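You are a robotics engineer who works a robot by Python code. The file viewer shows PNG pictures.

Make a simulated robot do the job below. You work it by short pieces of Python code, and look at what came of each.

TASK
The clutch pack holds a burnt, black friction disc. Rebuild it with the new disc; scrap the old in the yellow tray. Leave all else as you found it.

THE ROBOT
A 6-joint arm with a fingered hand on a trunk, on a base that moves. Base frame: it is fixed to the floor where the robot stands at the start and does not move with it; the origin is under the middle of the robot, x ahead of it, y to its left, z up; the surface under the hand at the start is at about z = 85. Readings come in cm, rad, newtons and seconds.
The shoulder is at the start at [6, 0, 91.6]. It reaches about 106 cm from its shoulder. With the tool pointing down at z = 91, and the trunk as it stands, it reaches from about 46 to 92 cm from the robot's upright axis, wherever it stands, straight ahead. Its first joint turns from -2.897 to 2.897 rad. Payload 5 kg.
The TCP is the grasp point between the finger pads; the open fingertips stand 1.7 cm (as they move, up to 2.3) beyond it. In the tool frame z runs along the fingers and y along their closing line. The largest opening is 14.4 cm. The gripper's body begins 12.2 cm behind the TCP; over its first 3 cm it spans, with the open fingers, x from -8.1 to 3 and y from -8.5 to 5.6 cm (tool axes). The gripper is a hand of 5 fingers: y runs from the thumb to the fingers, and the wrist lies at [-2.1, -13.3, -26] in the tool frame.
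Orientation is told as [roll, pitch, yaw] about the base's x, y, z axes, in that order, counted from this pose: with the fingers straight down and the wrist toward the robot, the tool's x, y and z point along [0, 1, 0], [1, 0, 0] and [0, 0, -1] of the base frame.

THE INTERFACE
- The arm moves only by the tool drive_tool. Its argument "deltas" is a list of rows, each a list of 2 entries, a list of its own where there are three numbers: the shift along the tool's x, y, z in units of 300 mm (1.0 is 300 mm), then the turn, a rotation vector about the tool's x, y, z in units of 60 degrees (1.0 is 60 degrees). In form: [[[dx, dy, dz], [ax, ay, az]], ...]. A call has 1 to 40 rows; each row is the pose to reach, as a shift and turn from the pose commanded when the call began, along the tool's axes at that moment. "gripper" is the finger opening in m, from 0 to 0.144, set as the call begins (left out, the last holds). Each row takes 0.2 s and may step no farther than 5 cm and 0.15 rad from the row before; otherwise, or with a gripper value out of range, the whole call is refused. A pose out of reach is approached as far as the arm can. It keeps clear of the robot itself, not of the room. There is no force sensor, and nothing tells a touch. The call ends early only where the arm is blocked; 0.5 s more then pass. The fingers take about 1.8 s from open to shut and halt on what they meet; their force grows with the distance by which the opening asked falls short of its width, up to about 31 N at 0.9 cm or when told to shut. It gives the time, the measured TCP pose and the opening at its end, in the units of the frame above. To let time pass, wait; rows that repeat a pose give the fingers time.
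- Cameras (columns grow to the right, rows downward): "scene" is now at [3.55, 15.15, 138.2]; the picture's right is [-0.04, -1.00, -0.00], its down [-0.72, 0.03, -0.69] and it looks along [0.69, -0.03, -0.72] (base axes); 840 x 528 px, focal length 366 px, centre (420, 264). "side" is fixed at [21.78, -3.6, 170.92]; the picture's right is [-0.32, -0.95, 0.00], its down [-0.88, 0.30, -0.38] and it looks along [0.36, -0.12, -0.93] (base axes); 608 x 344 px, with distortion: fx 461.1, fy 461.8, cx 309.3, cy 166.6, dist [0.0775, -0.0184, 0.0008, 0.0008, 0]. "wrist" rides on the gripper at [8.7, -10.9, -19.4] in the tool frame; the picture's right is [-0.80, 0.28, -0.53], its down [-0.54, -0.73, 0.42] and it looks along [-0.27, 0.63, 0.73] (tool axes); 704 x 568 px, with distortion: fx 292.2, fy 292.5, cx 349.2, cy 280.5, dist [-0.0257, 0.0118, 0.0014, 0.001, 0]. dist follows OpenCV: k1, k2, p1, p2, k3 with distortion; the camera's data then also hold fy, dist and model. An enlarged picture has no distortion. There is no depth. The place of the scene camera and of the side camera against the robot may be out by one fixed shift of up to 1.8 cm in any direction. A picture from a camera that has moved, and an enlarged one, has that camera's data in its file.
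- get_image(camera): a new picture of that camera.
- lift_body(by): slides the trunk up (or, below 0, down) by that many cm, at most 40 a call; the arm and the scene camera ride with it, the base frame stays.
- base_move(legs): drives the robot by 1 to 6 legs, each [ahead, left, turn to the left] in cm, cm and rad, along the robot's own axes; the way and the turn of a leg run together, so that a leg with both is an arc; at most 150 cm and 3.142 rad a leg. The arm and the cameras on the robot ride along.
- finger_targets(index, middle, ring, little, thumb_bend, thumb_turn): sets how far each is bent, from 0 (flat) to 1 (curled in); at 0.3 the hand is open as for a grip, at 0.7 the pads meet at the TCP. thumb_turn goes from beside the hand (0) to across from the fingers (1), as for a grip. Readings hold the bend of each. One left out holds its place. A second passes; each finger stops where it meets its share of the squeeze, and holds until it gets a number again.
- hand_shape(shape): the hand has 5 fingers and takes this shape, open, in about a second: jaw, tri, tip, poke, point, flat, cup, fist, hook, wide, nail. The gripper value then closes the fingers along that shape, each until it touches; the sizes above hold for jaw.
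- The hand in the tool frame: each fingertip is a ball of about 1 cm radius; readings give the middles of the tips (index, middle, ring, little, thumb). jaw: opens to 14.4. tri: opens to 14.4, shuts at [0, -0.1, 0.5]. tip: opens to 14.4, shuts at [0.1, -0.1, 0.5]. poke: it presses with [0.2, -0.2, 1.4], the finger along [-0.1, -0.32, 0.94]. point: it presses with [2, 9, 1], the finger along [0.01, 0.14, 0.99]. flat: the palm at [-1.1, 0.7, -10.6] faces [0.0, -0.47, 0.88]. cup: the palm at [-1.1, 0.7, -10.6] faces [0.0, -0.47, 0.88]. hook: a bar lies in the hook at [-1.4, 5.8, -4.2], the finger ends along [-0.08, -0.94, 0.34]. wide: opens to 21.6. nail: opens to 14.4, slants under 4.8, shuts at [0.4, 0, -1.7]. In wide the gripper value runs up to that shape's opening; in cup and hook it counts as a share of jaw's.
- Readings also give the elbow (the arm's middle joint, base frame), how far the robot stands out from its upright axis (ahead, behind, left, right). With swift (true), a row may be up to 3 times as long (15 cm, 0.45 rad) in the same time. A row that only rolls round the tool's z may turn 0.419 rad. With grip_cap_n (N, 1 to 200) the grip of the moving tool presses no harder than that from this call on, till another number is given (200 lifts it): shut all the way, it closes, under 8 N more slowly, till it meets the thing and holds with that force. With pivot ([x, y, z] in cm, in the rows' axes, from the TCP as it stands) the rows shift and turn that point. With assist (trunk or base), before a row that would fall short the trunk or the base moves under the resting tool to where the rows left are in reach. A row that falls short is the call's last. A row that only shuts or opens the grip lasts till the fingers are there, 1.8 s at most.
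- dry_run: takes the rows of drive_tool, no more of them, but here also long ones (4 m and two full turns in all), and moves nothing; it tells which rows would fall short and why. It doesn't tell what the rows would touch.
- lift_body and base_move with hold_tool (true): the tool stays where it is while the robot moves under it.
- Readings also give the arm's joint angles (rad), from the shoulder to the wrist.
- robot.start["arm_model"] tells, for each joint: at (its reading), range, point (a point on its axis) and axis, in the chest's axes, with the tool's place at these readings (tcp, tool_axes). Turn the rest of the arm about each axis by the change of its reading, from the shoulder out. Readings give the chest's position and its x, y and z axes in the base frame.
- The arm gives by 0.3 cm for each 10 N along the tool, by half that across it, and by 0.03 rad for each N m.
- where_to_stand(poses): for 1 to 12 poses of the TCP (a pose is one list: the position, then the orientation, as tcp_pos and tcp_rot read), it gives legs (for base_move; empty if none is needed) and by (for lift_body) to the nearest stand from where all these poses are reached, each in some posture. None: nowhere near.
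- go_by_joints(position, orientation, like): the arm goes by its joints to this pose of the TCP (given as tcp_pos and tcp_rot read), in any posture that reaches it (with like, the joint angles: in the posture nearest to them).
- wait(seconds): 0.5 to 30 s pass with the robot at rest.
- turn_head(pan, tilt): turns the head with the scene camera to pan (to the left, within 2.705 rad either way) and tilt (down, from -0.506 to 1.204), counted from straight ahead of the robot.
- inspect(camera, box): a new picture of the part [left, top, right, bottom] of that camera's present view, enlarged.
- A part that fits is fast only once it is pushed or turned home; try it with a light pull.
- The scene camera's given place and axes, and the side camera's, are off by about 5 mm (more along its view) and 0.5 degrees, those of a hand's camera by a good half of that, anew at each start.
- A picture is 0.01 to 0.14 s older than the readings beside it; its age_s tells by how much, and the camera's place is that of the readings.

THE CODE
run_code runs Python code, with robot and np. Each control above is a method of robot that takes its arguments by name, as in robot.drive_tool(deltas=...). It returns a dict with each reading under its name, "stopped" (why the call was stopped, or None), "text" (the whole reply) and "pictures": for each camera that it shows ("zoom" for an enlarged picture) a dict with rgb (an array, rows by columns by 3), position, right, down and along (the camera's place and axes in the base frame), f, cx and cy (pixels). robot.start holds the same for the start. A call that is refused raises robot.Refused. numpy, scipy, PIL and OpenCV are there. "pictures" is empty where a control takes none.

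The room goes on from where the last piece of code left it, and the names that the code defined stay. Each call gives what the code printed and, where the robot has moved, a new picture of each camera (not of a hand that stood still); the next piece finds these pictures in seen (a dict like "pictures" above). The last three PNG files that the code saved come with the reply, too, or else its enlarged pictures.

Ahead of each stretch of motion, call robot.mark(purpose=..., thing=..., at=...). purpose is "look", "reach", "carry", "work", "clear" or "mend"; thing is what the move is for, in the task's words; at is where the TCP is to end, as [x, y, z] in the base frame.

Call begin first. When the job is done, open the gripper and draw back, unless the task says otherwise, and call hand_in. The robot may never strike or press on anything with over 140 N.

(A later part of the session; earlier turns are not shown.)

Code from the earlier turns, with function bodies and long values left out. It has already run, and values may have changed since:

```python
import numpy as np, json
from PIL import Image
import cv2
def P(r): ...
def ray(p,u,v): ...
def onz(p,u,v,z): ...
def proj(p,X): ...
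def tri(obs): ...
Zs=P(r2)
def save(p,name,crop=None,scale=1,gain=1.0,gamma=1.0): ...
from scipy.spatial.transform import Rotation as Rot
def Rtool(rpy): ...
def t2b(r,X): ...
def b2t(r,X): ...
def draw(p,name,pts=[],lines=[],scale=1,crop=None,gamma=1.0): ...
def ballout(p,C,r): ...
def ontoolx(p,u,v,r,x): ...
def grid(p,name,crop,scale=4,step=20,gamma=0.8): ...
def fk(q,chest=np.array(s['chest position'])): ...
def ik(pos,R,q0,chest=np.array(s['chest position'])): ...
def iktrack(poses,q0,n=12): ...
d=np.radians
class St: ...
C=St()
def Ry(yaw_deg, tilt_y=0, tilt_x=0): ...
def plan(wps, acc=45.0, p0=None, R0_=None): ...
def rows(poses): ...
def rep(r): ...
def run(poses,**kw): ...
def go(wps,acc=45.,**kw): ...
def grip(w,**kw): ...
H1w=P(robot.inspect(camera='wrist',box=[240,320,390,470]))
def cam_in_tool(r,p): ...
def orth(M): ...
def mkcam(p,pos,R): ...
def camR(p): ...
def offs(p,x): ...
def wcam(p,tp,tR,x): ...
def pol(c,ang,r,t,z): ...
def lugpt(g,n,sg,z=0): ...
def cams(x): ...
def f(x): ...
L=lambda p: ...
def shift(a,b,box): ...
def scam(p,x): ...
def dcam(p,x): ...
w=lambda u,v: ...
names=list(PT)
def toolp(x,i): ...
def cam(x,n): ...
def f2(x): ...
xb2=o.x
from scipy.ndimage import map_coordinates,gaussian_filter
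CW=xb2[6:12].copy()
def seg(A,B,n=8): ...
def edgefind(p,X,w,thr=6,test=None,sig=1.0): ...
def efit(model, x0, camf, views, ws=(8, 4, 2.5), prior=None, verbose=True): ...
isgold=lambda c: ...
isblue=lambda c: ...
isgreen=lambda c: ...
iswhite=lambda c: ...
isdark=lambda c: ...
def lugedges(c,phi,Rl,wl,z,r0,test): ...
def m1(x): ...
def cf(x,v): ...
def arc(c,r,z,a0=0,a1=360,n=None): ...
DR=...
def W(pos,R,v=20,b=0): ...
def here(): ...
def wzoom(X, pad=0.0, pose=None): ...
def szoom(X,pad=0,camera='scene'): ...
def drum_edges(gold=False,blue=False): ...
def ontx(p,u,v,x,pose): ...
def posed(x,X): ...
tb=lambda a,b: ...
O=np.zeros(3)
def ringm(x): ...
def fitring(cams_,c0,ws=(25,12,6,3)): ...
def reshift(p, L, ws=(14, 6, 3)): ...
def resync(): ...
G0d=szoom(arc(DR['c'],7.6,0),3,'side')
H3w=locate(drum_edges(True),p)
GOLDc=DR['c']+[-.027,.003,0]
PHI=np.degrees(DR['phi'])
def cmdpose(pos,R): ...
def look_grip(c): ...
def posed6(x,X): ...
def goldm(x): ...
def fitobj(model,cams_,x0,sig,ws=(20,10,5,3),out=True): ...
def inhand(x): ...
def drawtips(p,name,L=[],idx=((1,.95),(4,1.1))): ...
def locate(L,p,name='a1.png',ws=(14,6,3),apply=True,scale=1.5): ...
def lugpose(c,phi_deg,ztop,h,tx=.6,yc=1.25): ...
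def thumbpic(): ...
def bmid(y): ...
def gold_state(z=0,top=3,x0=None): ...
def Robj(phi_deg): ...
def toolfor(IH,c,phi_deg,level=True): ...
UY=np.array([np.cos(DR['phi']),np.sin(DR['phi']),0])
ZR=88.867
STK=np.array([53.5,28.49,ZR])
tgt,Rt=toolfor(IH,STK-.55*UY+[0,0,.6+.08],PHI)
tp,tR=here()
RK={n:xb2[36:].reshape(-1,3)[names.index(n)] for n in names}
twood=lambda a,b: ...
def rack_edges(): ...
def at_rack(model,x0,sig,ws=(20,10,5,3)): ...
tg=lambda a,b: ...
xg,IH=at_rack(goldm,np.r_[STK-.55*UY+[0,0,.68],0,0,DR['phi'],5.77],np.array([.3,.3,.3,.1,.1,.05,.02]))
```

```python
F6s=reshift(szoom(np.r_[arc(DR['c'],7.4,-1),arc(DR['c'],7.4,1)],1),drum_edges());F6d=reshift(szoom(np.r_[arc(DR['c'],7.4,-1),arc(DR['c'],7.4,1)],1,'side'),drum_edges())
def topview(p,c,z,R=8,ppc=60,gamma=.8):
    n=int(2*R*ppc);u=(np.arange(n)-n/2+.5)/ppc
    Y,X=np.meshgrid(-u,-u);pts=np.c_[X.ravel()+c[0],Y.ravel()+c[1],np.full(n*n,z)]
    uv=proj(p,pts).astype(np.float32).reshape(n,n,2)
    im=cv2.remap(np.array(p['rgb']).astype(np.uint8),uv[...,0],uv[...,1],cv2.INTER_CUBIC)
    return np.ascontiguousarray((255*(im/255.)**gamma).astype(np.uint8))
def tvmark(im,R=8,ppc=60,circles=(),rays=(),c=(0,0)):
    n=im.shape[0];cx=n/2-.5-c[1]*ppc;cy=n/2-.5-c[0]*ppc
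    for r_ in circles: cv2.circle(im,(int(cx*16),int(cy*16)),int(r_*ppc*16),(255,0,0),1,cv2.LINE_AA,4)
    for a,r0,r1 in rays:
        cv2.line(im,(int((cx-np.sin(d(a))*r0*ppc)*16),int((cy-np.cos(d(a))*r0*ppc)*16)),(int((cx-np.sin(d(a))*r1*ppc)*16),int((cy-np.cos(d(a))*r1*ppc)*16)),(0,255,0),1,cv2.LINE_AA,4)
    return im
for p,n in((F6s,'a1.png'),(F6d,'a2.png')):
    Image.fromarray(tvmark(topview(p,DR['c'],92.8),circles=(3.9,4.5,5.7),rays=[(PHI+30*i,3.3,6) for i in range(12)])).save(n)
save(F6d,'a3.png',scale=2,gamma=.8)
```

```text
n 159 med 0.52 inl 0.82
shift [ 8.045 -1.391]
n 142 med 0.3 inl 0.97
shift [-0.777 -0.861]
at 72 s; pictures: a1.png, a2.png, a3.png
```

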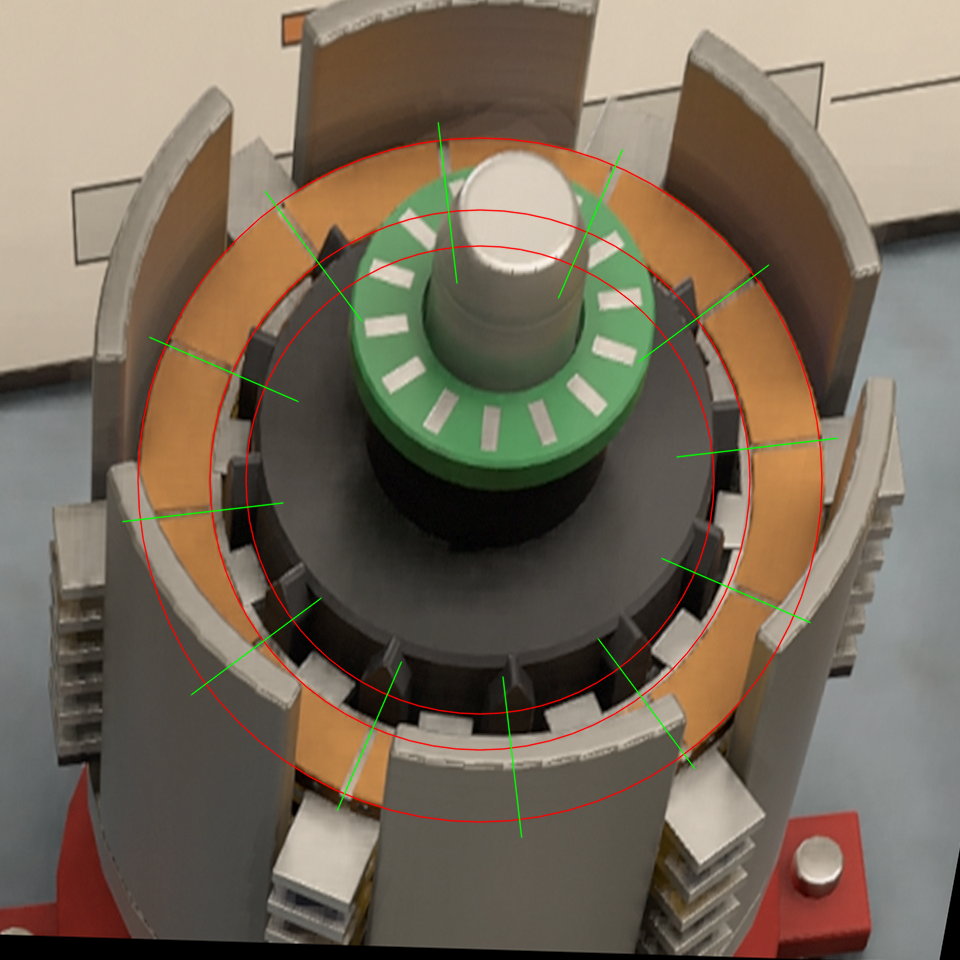

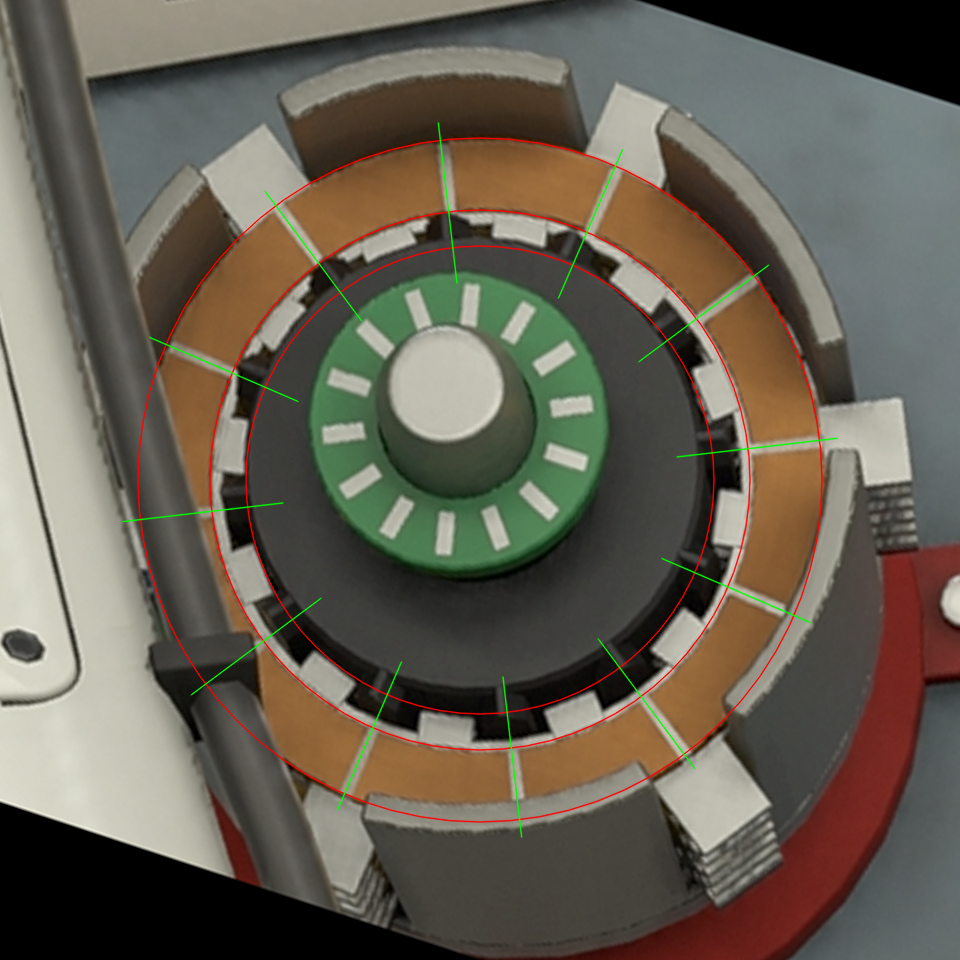

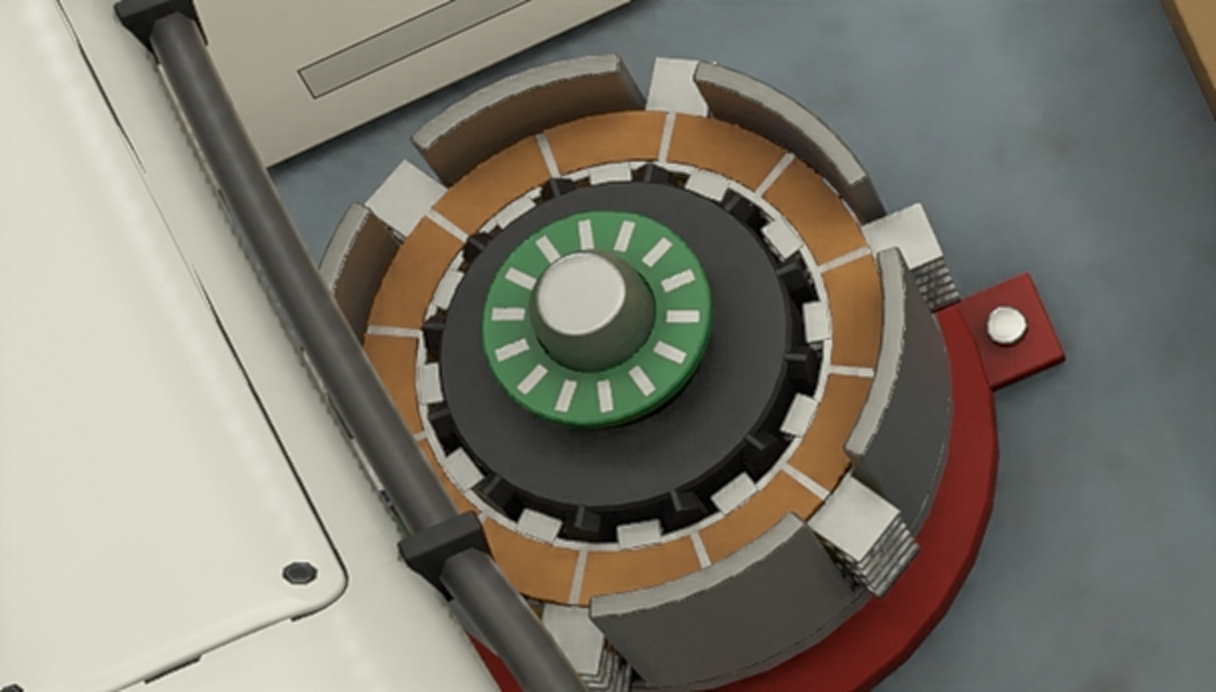

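```python
robot.mark(purpose='clear',thing='gold pressure plate',at=[53,25,98])
r=robot.finger_targets(middle=0.215);rep(r)
tp,tR=here()
DC=np.array([54.44,7.46])
hov,Rh=lugpose(DC,PHI,92.5,.65+3.6,tx=.2,yc=1.9)
robot.mark(purpose='reach',thing='top steel plate with its friction disc',at=list(hov-[0,0,3.6]))
r=go([W(tp-.45*UY+[0,0,.1],tR,4,.3),W(tp-.5*UY+[0,0,9.3],tR,20,5),W(np.r_[hov[:2],99.6],Rh,22,2.2),W(hov,Rh,10)],acc=40)
pw=locate(drum_edges(),wzoom(arc(DR['c'],7.8,-1)),None)
L=[('l',seg(pol(DR['c'],DR['phi']+i*np.pi/3,7.1,-.69,92.5-.5*j-93.44),pol(DR['c'],DR['phi']+i*np.pi/3,7.1,.69,92.5-.5*j-93.44)),None) for i in (1,2,3) for j in range(6)]
tp,tR=here();tips=tp+np.array(r['fingertips'])@tR.T
pz=wcam(wzoom(pol(DR['c'],DR['phi']+2*np.pi/3,7,0,-2)[None],20),tp,tR,CW);draw(pz,'a1.png',lines=[(X,(255,0,0)) for _,X,_ in L],scale=1.5,gamma=.8)
pm=wcam(wzoom(tips[[1]],22),tp,tR,CW);drawtips(pm,'a2.png')
ps2=reshift(szoom(np.r_[arc(DR['c'],10,-3),arc(DR['c'],10,4)],2),drum_edges());drawtips(ps2,'a3.png',L)
```

```text
t 73.2 stopped None cmd [52.868 26.847 89.808] read [52.85, 26.83, 89.83] dpos [-0.018 -0.017  0.022] drot(mrad) [ 1.643  1.433 -2.162] w 18.14
  tips [[1.35, 11.98, -1.78], [-1.61, 10.57, 0.17], [-4.32, 11.79, -1.55], [-6.79, 9.58, -3.77], [0.06, -7.4, 0.41]] bend [0.11, 0.21, 0.12, 0.15, 0.14, 1.0] q [-0.274, 0.271, 0.0, 1.602, 0.211, 1.543, -2.164] chest [0.02, 0.06, 91.62]
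t 76.6 stopped None cmd [54.102  5.252 96.658] read [54.01, 5.41, 96.74] dpos [-0.092  0.158  0.082] drot(mrad) [ 0.701 -0.7    1.836] w 18.13
  tips [[1.35, 12.09, -1.8], [-1.61, 10.57, 0.17], [-4.32, 11.79, -1.55], [-6.79, 9.58, -3.77], [0.06, -7.4, 0.41]] bend [0.11, 0.21, 0.12, 0.15, 0.14, 1.0] q [0.131, 0.236, 0.0, 1.48, -0.086, 2.033, -2.621] chest [0.05, 0.02, 91.56]
n 145 med 0.16 inl 0.9
tool corr [ 0.062 -0.022 -0.06 ] [ 0.027 -0.976 -0.056] off [-0.009  0.153  0.032] offR [ 3.726 -2.68  -0.218]
n 105 med 0.35 inl 0.96
shift [ 2.289 -1.058]
at 77 s; pictures: scene, wrist, side, a1.png, a2.png, a3.png
```

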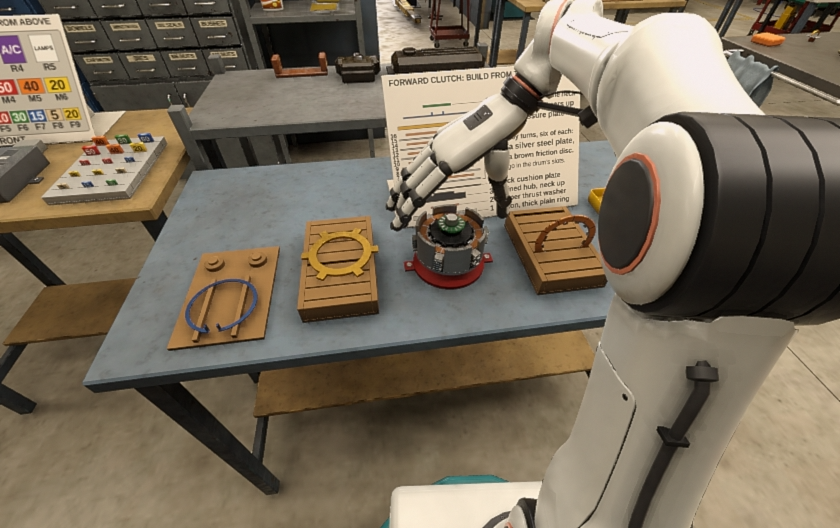

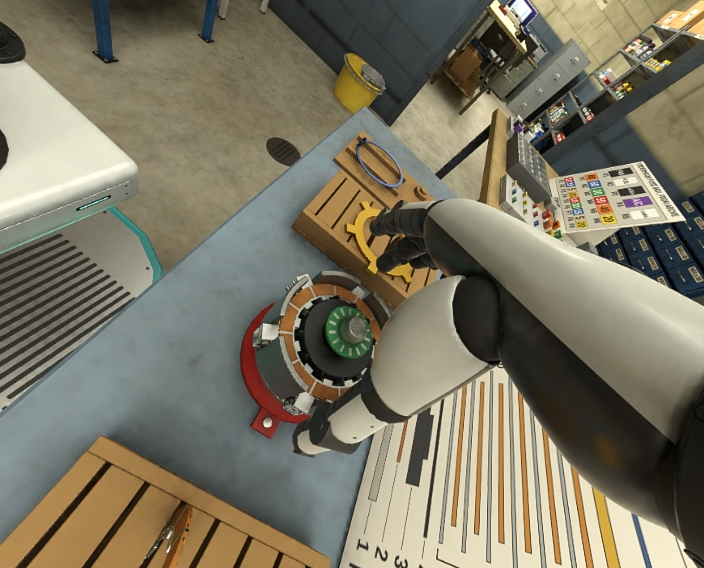

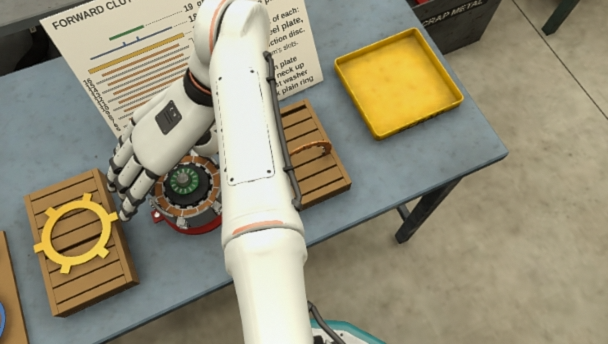

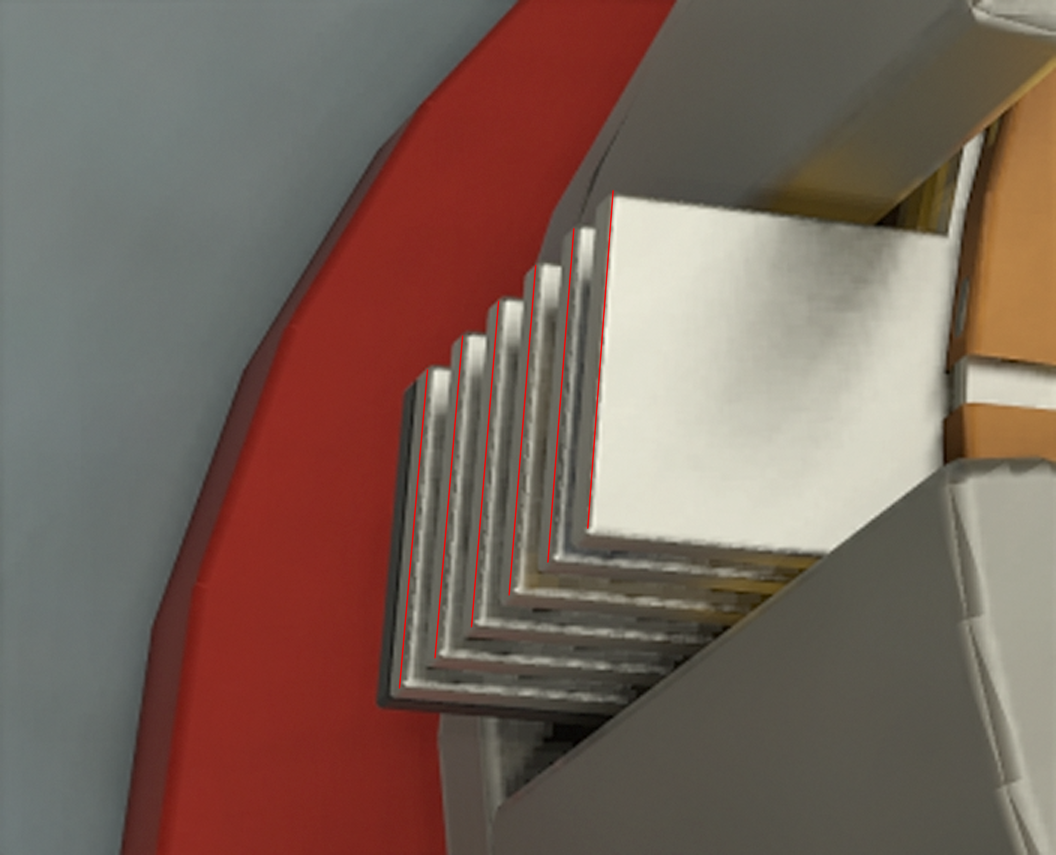

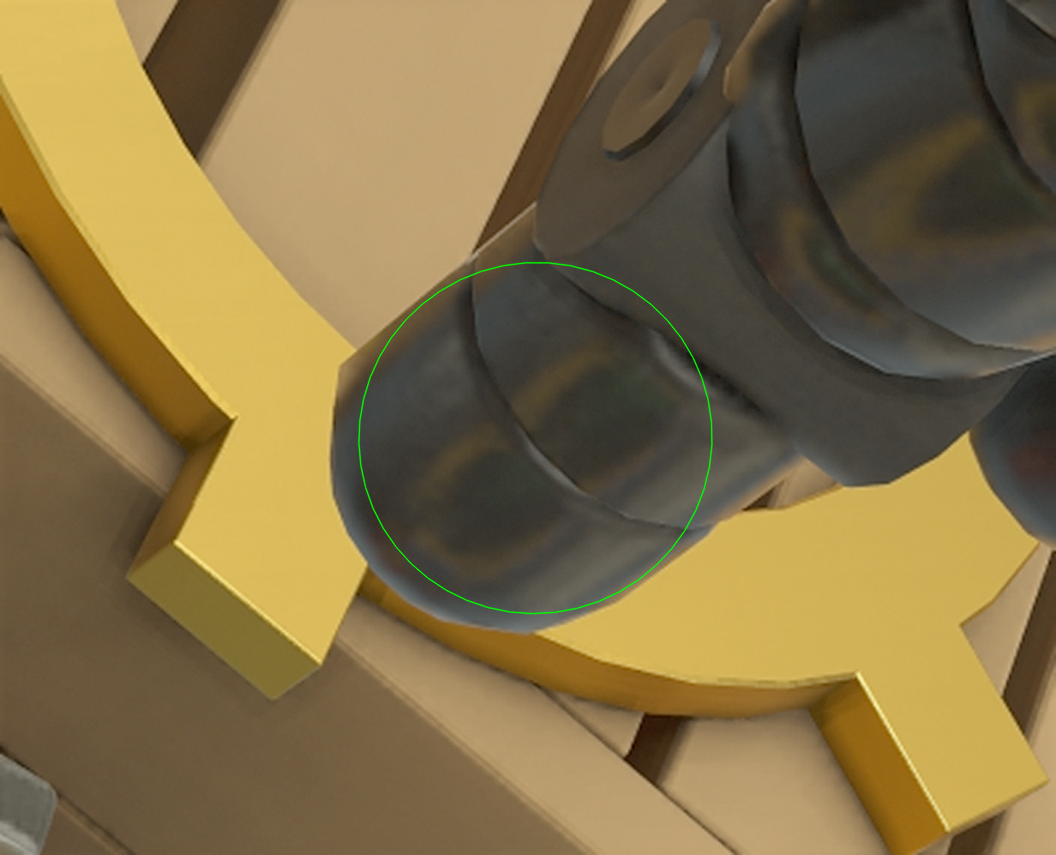

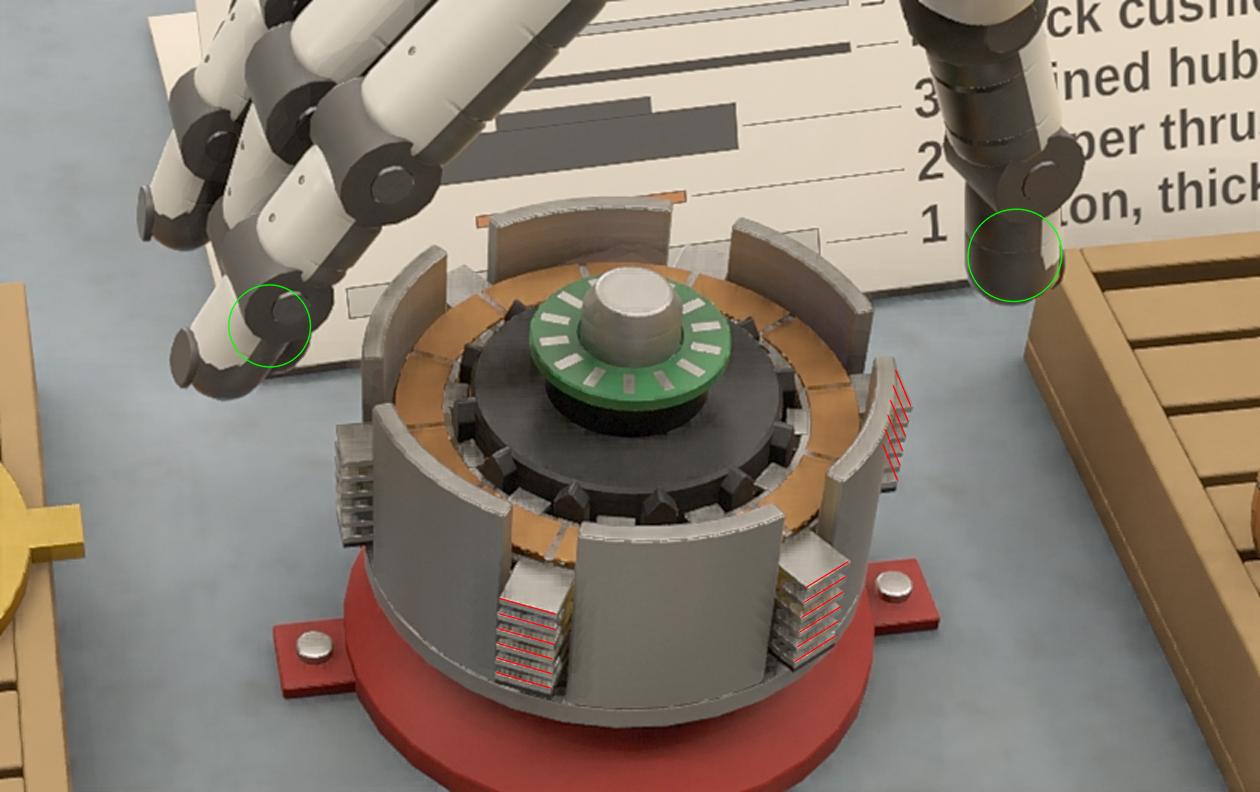

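```python
def zth(y): return np.interp(y,[-9.2,-8.3,-7.4,-6.7,-5.5],[0.0,.25,.45,.62,.85])
def zmd(y): return np.interp(y,[6.5,7.5,8.5,9.3,10.4],[.75,.66,.50,.40,.2])
def bmid(y): return 0.29+(8.55-y)/23.5
def gripplan(c,phi,ztop,a,defl):
    yt=C.last['fingertips'][4][1];yc=yt+8.2-defl;ym=yc+7.67
    zt=C.last['fingertips'][4][2]*.5+.5*zth(yt)+zth(yt-defl)-zth(yt)+.05;zm=zmd(ym)+.08
    tx=-np.degrees((zm-zt)/16);h=a+(zm+zt)/2
    print('yt %.2f yc %.2f ym %.2f b %.3f tx %.2f h %.2f'%(yt,yc,ym,bmid(ym),tx,h))
    pre,R=lugpose(c,phi,ztop,h,tx=tx,yc=yt+8.33+.6);fin,_=lugpose(c,phi,ztop,h,tx=tx,yc=yc)
    return pre,fin,R,float(bmid(ym))
pre,fin,Rg_,bm=gripplan(DC,PHI,92.5,.17,.6)
C.off=C.off+[.03,-.03,.03]
r=go([W(pre,Rg_,8,.5),W(fin,Rg_,4)],acc=30)
pw=locate(drum_edges(),wzoom(arc(DR['c'],8.8,-1)),None);print('true',here()[0],'want',fin)
```

```text
yt -7.40 yc 0.20 ym 7.87 b 0.319 tx -1.20 h 0.68
t 77.8 stopped None cmd [53.651  6.966 93.122] read [53.52, 6.86, 93.33] dpos [-0.131 -0.106  0.208] drot(mrad) [-7.968 -0.096  0.004] w 18.37
  tips [[1.35, 12.09, -1.8], [-1.61, 10.57, 0.17], [-4.32, 11.79, -1.55], [-6.79, 9.58, -3.77], [0.13, -7.61, 0.39]] bend [0.11, 0.21, 0.12, 0.15, 0.13, 1.0] q [0.112, 0.234, 0.0, 1.576, -0.002, 1.915, -2.587] chest [0.05, 0.01, 91.56]
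n 95 med 0.13 inl 0.92
tool corr [ 0.023 -0.08  -0.072] [ 1.005  0.236 -0.031] off [ 0.043  0.043 -0.01 ] offR [-3.963 -0.852 -2.031]
true [53.694  7.009 93.112] want [53.671  7.089 93.184]
at 78 s; pictures: scene, wrist, side, 194_zoom.png
```

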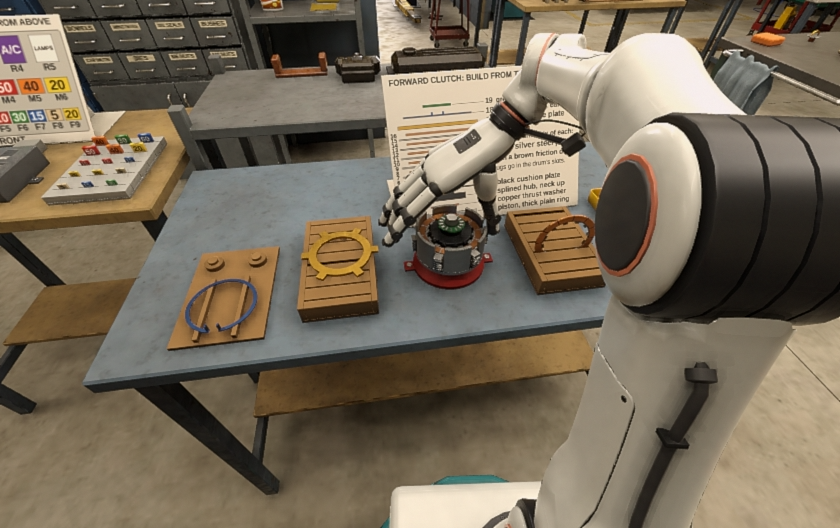

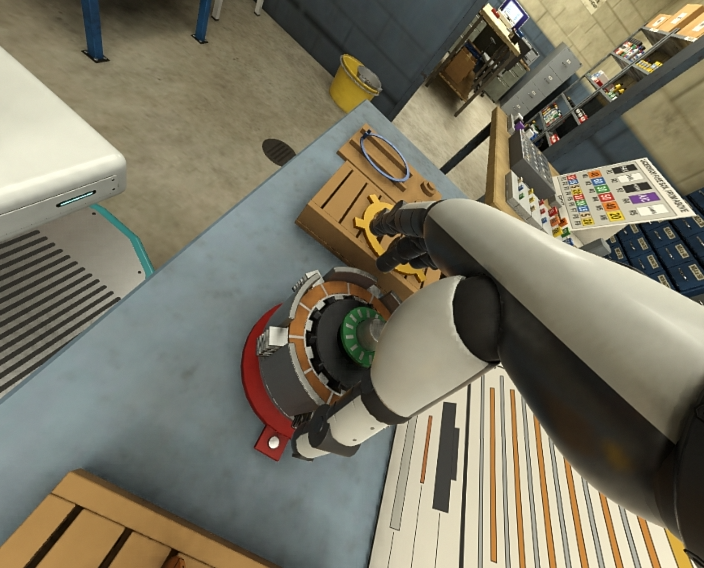

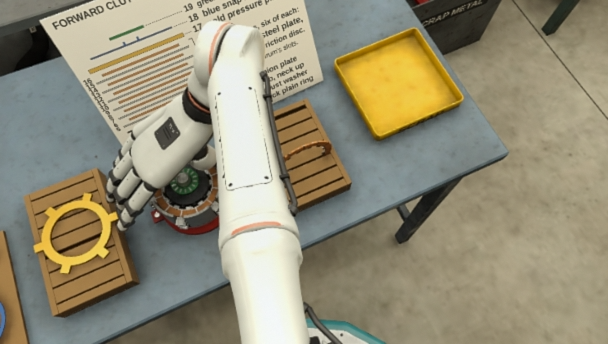

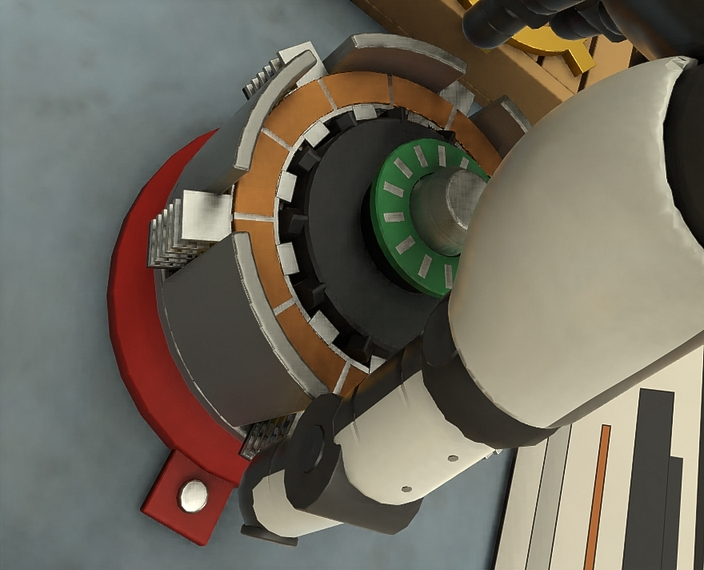

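```python
isred=lambda c:c[0]>1.9*c[1] and c[0]>1.9*c[2] and c[0]>60
tred=lambda a,b:isred(a) and (not isred(b) or b[0]<.82*a[0])
def basem(x):
    c=np.r_[DR['c'][:2],0];L=[('red',arc(c,x[0],x[1],140,275,60),tred)]
    for a in (DR['phi'],DR['phi']+np.pi):
        L+=[('tab',seg(pol(c,a,x[2],-x[3]*.85,x[4]),pol(c,a,x[2],x[3]*.85,x[4]),10),tred)]
        for sg in(-1,1): L+=[('tab',seg(pol(c,a,7.3,sg*x[3],x[4]),pol(c,a,x[2]-.15,sg*x[3],x[4]),10),tred)]
    return L
Zs2=reshift(dict(cam(xb2,'Zs'),_g=(1.0,gaussian_filter(np.array(Zs['rgb']).astype(np.float32),(1,1,0)))),drum_edges(True))
G0d2=reshift(G0d,drum_edges(True))
xbase=fitobj(basem,{'w':H3w,'s':Zs2,'d':G0d2},[7.1,85.8,8.85,1.0,85.4],np.array([.5,.5,.5,.3,.4]),ws=(14,7,4,3));print(xbase)
```

```text
n 357 med 0.48 inl 0.89
shift [-0.231 -0.937]
n 391 med 0.18 inl 0.98
shift [-0.867 -0.645]
n 222 med 0.44 inl 0.91
[ 7.206 85.887  8.835  1.179 85.204]
at 78 s; pictures: a1.png, a2.png, a3.png
```

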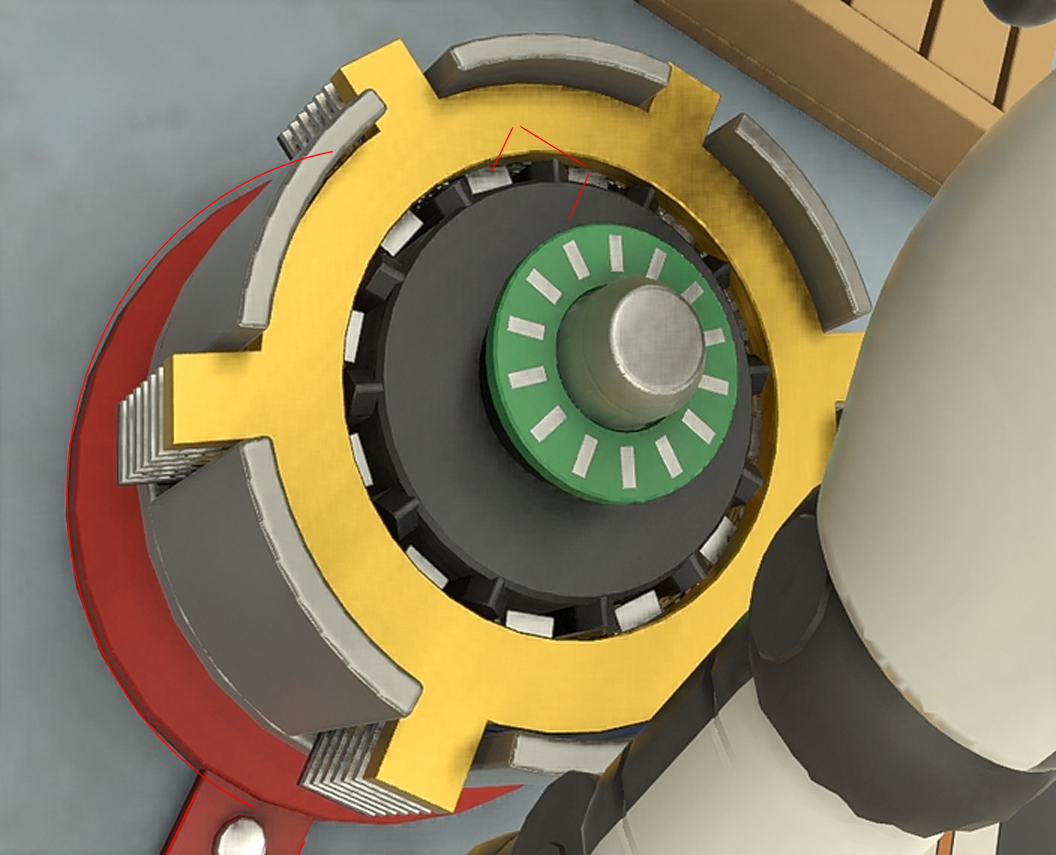

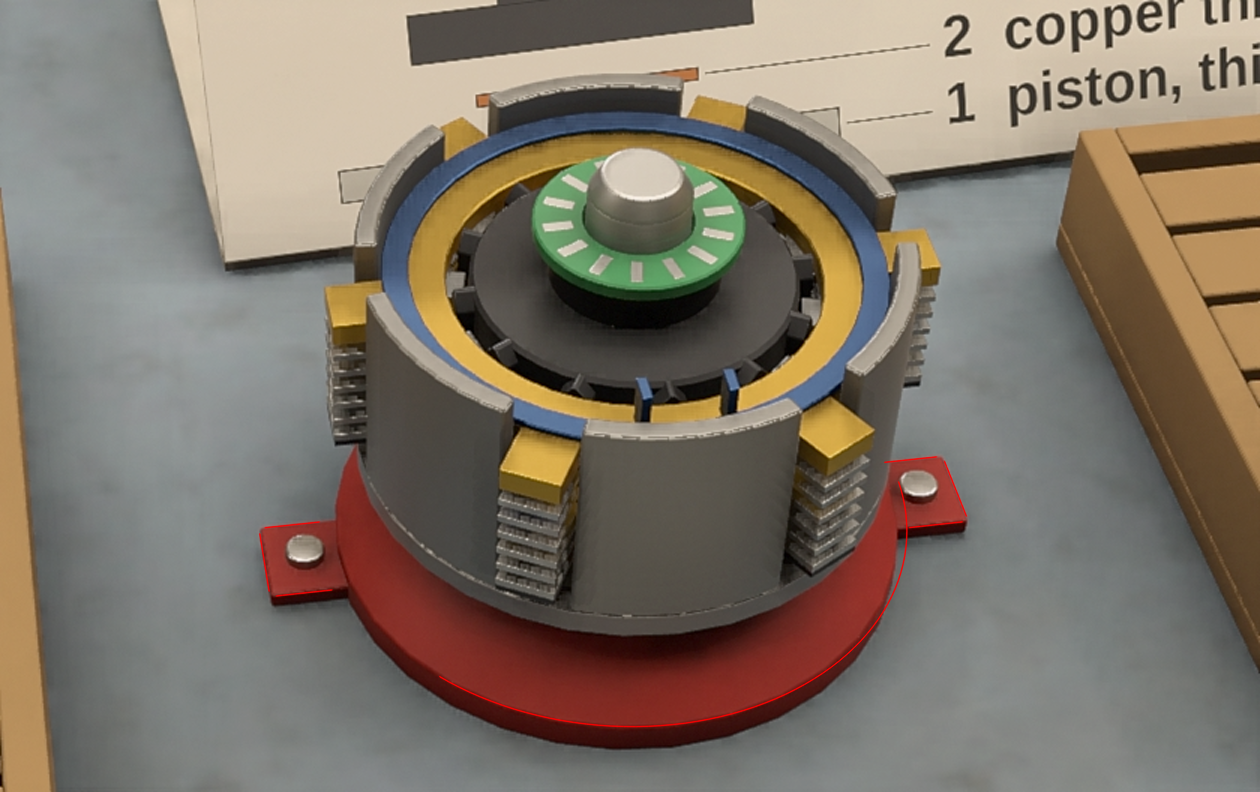

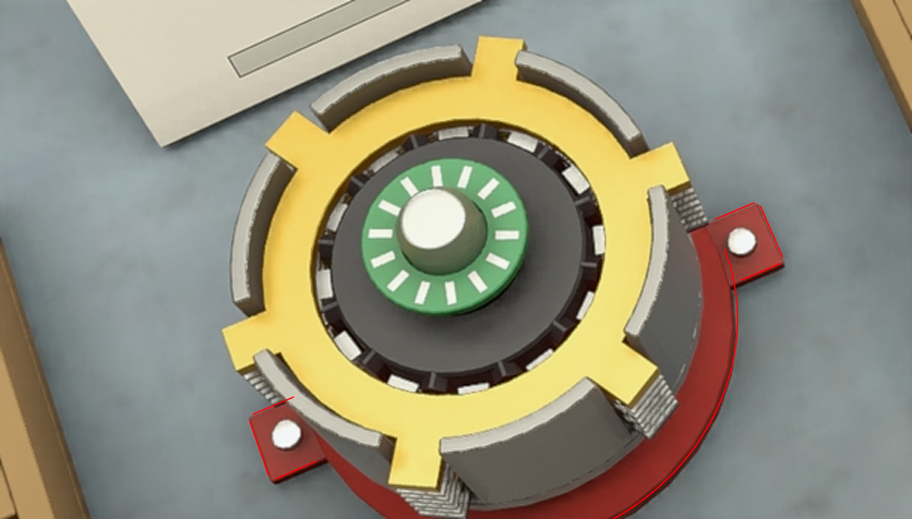

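```python
tred=lambda a,b:(a[0]>1.35*a[1] and a[0]>1.35*a[2]) and b[2]>b[0]*.95
def basem(x): return [('red',arc(np.r_[x[1],x[2],0],x[0],85.02,160,262,70),tred)]
xbase=fitobj(basem,{'w':H3w,'w2':H1w if False else cam(xb2,'H1w'),'s':Zs2},[6.9,54.45,7.46],np.array([.5,.05,.05]),ws=(14,7,4,3),out=False);print(xbase)
drum_edges0=drum_edges
def drum_edges(gold=False,blue=False):
    L=drum_edges0(gold,blue)+basem(xbase)
    return L
pw=locate(drum_edges(),wzoom(np.r_[arc(DR['c'],8.8,-1),arc(DR['c'],7.2,-8.4)]),'a1.png');print('true',here()[0],'want',fin)
ps2=reshift(szoom(np.r_[arc(DR['c'],10,-3),arc(DR['c'],10,2)],2),drum_edges());drawtips(ps2,'a2.png')
```

```text
n 213 med 0.69 inl 0.82
[ 6.992 54.366  7.437]
n 168 med 0.25 inl 0.93
tool corr [-0.015 -0.004  0.007] [ 0.421  3.993 -0.035] off [ 0.028  0.039 -0.003] offR [-4.551  2.905 -2.026]
true [53.679  7.005 93.119] want [53.671  7.089 93.184]
n 88 med 0.4 inl 0.97
shift [ 2.413 -0.974]
at 78 s; pictures: a1.png, a2.png
```

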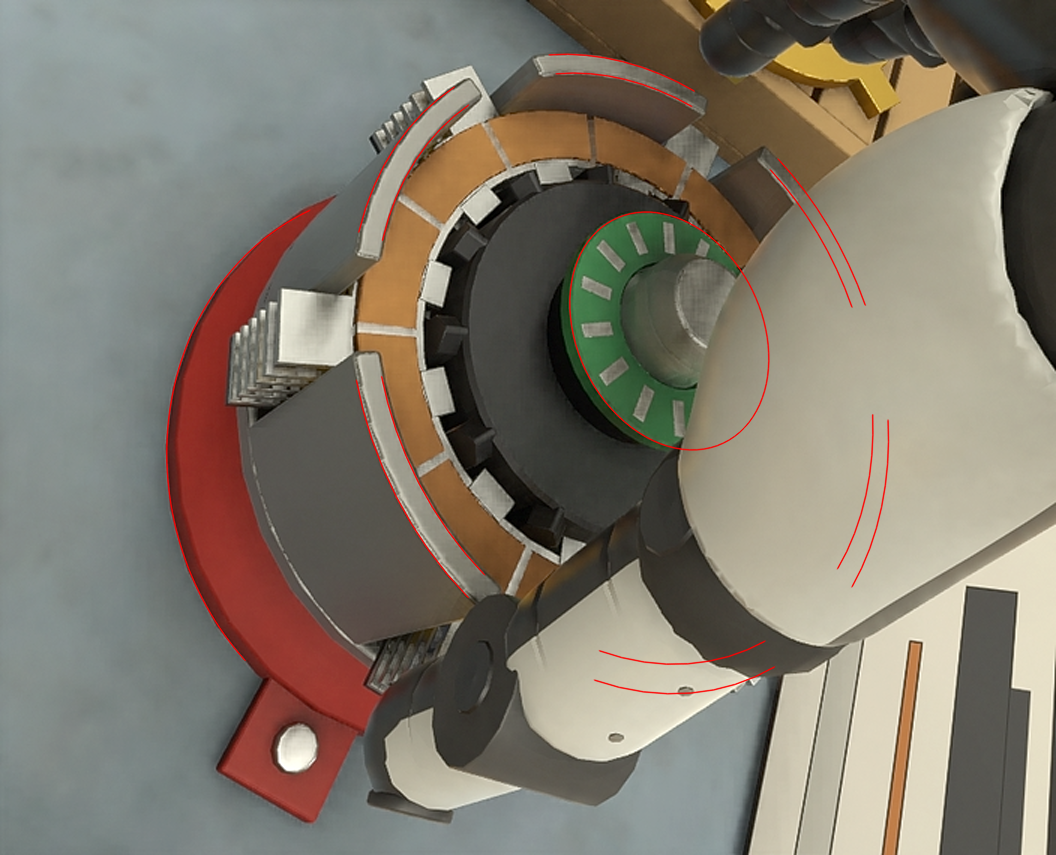

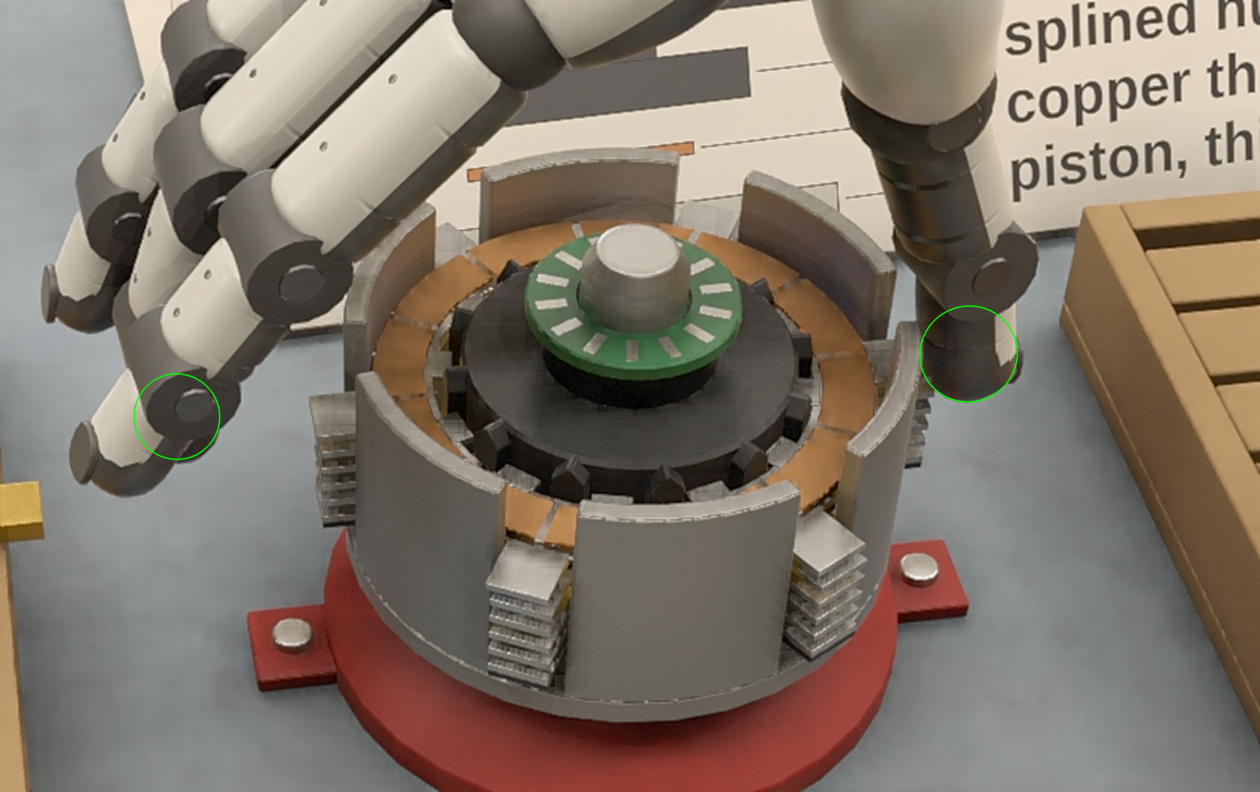

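```python
r=robot.finger_targets(middle=bm);rep(r)
isbrown=lambda c:c[0]>55 and c[0]>1.25*c[1] and c[0]>1.7*c[2] and c[1]>.42*c[0]
tbr=lambda a,b:isbrown(a) and not isbrown(b) and b[2]>1.2*a[2]
tbro=lambda a,b:isbrown(a) and (not isbrown(b) or b[0]<.75*a[0])
tst=lambda a,b:max(a)-min(a)<50 and np.abs(a-b).sum()>30
def steelL():
    return lugedges(O,0,7.1,.69,0,6.05,tst)
def discL(ti=None,to=None):
    ti=ti or tbr;to=to or tbro;L=[]
    for i in range(12):
        a=30*i;L+=[('di',arc(O,4.5,0,a+4,a+26,7),ti),('do',arc(O,5.7,0,a+4,a+26,7),to)]
        for sg in(-1,1): L.append(('dg',seg(pol(O,d(a),4.65,sg*.075,0),pol(O,d(a),5.55,sg*.075,0),4),ti))
    return L
SL=steelL();DL=discL()
def steelm(x): return [(n,posed6(x,X),t) for n,X,t in SL]
def pairm(x,DL_=None):
    # x: steel pose (6), disc offset dx,dy,dyaw in the base axes
    R=Rot.from_rotvec([x[3],x[4],0]).as_matrix();xd=np.r_[x[:3]+R@np.array([x[6],x[7],.3]),x[3],x[4],x[5]+x[8]]
    return steelm(x)+[(n,posed6(xd,X),t) for n,X,t in (DL_ or DL)]
SIGP=np.array([.3,.3,.3,.1,.1,.05,.1,.1,.05])
def pair_state(x0,ws=(12,6,4,3),model=pairm,sig=SIGP):
    c=np.array(x0[:3]);pw=locate(drum_edges(),wzoom(np.r_[arc(c,8.6,0),arc(DR['c'],7,.9),arc(DR['c'],7.1,-8.4,160,262)]),None)
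    psn=reshift(szoom(np.r_[arc(DR['c'],8,-3),arc(c,10,1)],2),drum_edges0())
    x=fitobj(model,{'w':pw,'s':psn},x0,sig,out=False,ws=ws);ih=inhand(x);print('disc offset',x[6:8],'dyaw',np.degrees(x[8]))
    drawtips(pw,'a1.png',model(x));drawtips(psn,'a2.png',model(x));return x,ih
xp,IH=pair_state(np.r_[DC,92.5,0,0,DR['phi'],0,0,0])
```

```text
t 79.1 stopped None cmd [53.651  6.966 93.122] read [53.55, 7.0, 93.32] dpos [-0.101  0.034  0.198] drot(mrad) [-5.593 -1.619 -3.024] w 18.41
  tips [[1.35, 12.09, -1.8], [-1.67, 8.17, 0.53], [-4.32, 11.79, -1.55], [-6.79, 9.58, -3.77], [0.06, -7.71, 0.35]] bend [0.11, 0.3, 0.12, 0.15, 0.11, 1.0] q [0.113, 0.234, 0.0, 1.576, 0.002, 1.916, -2.588] chest [0.05, 0.02, 91.55]
n 161 med 0.28 inl 0.93
tool corr [-0.022  0.051  0.007] [ 1.321  5.151 -0.041] off [0.006 0.09  0.004] offR [-1.284  2.545 -5.066]
n 81 med 0.45 inl 0.9
shift [ 3.539 -1.206]
n 366 med 0.43 inl 0.9
obj [54.433  7.585 92.482] tilt [-0.219  0.118] yaw 96.50259856064527 in tool [-0.872  0.347  0.645]
disc offset [-0.003 -0.008] dyaw 0.030583189780235002
at 79 s; pictures: scene, wrist, side, a1.png, a2.png
```

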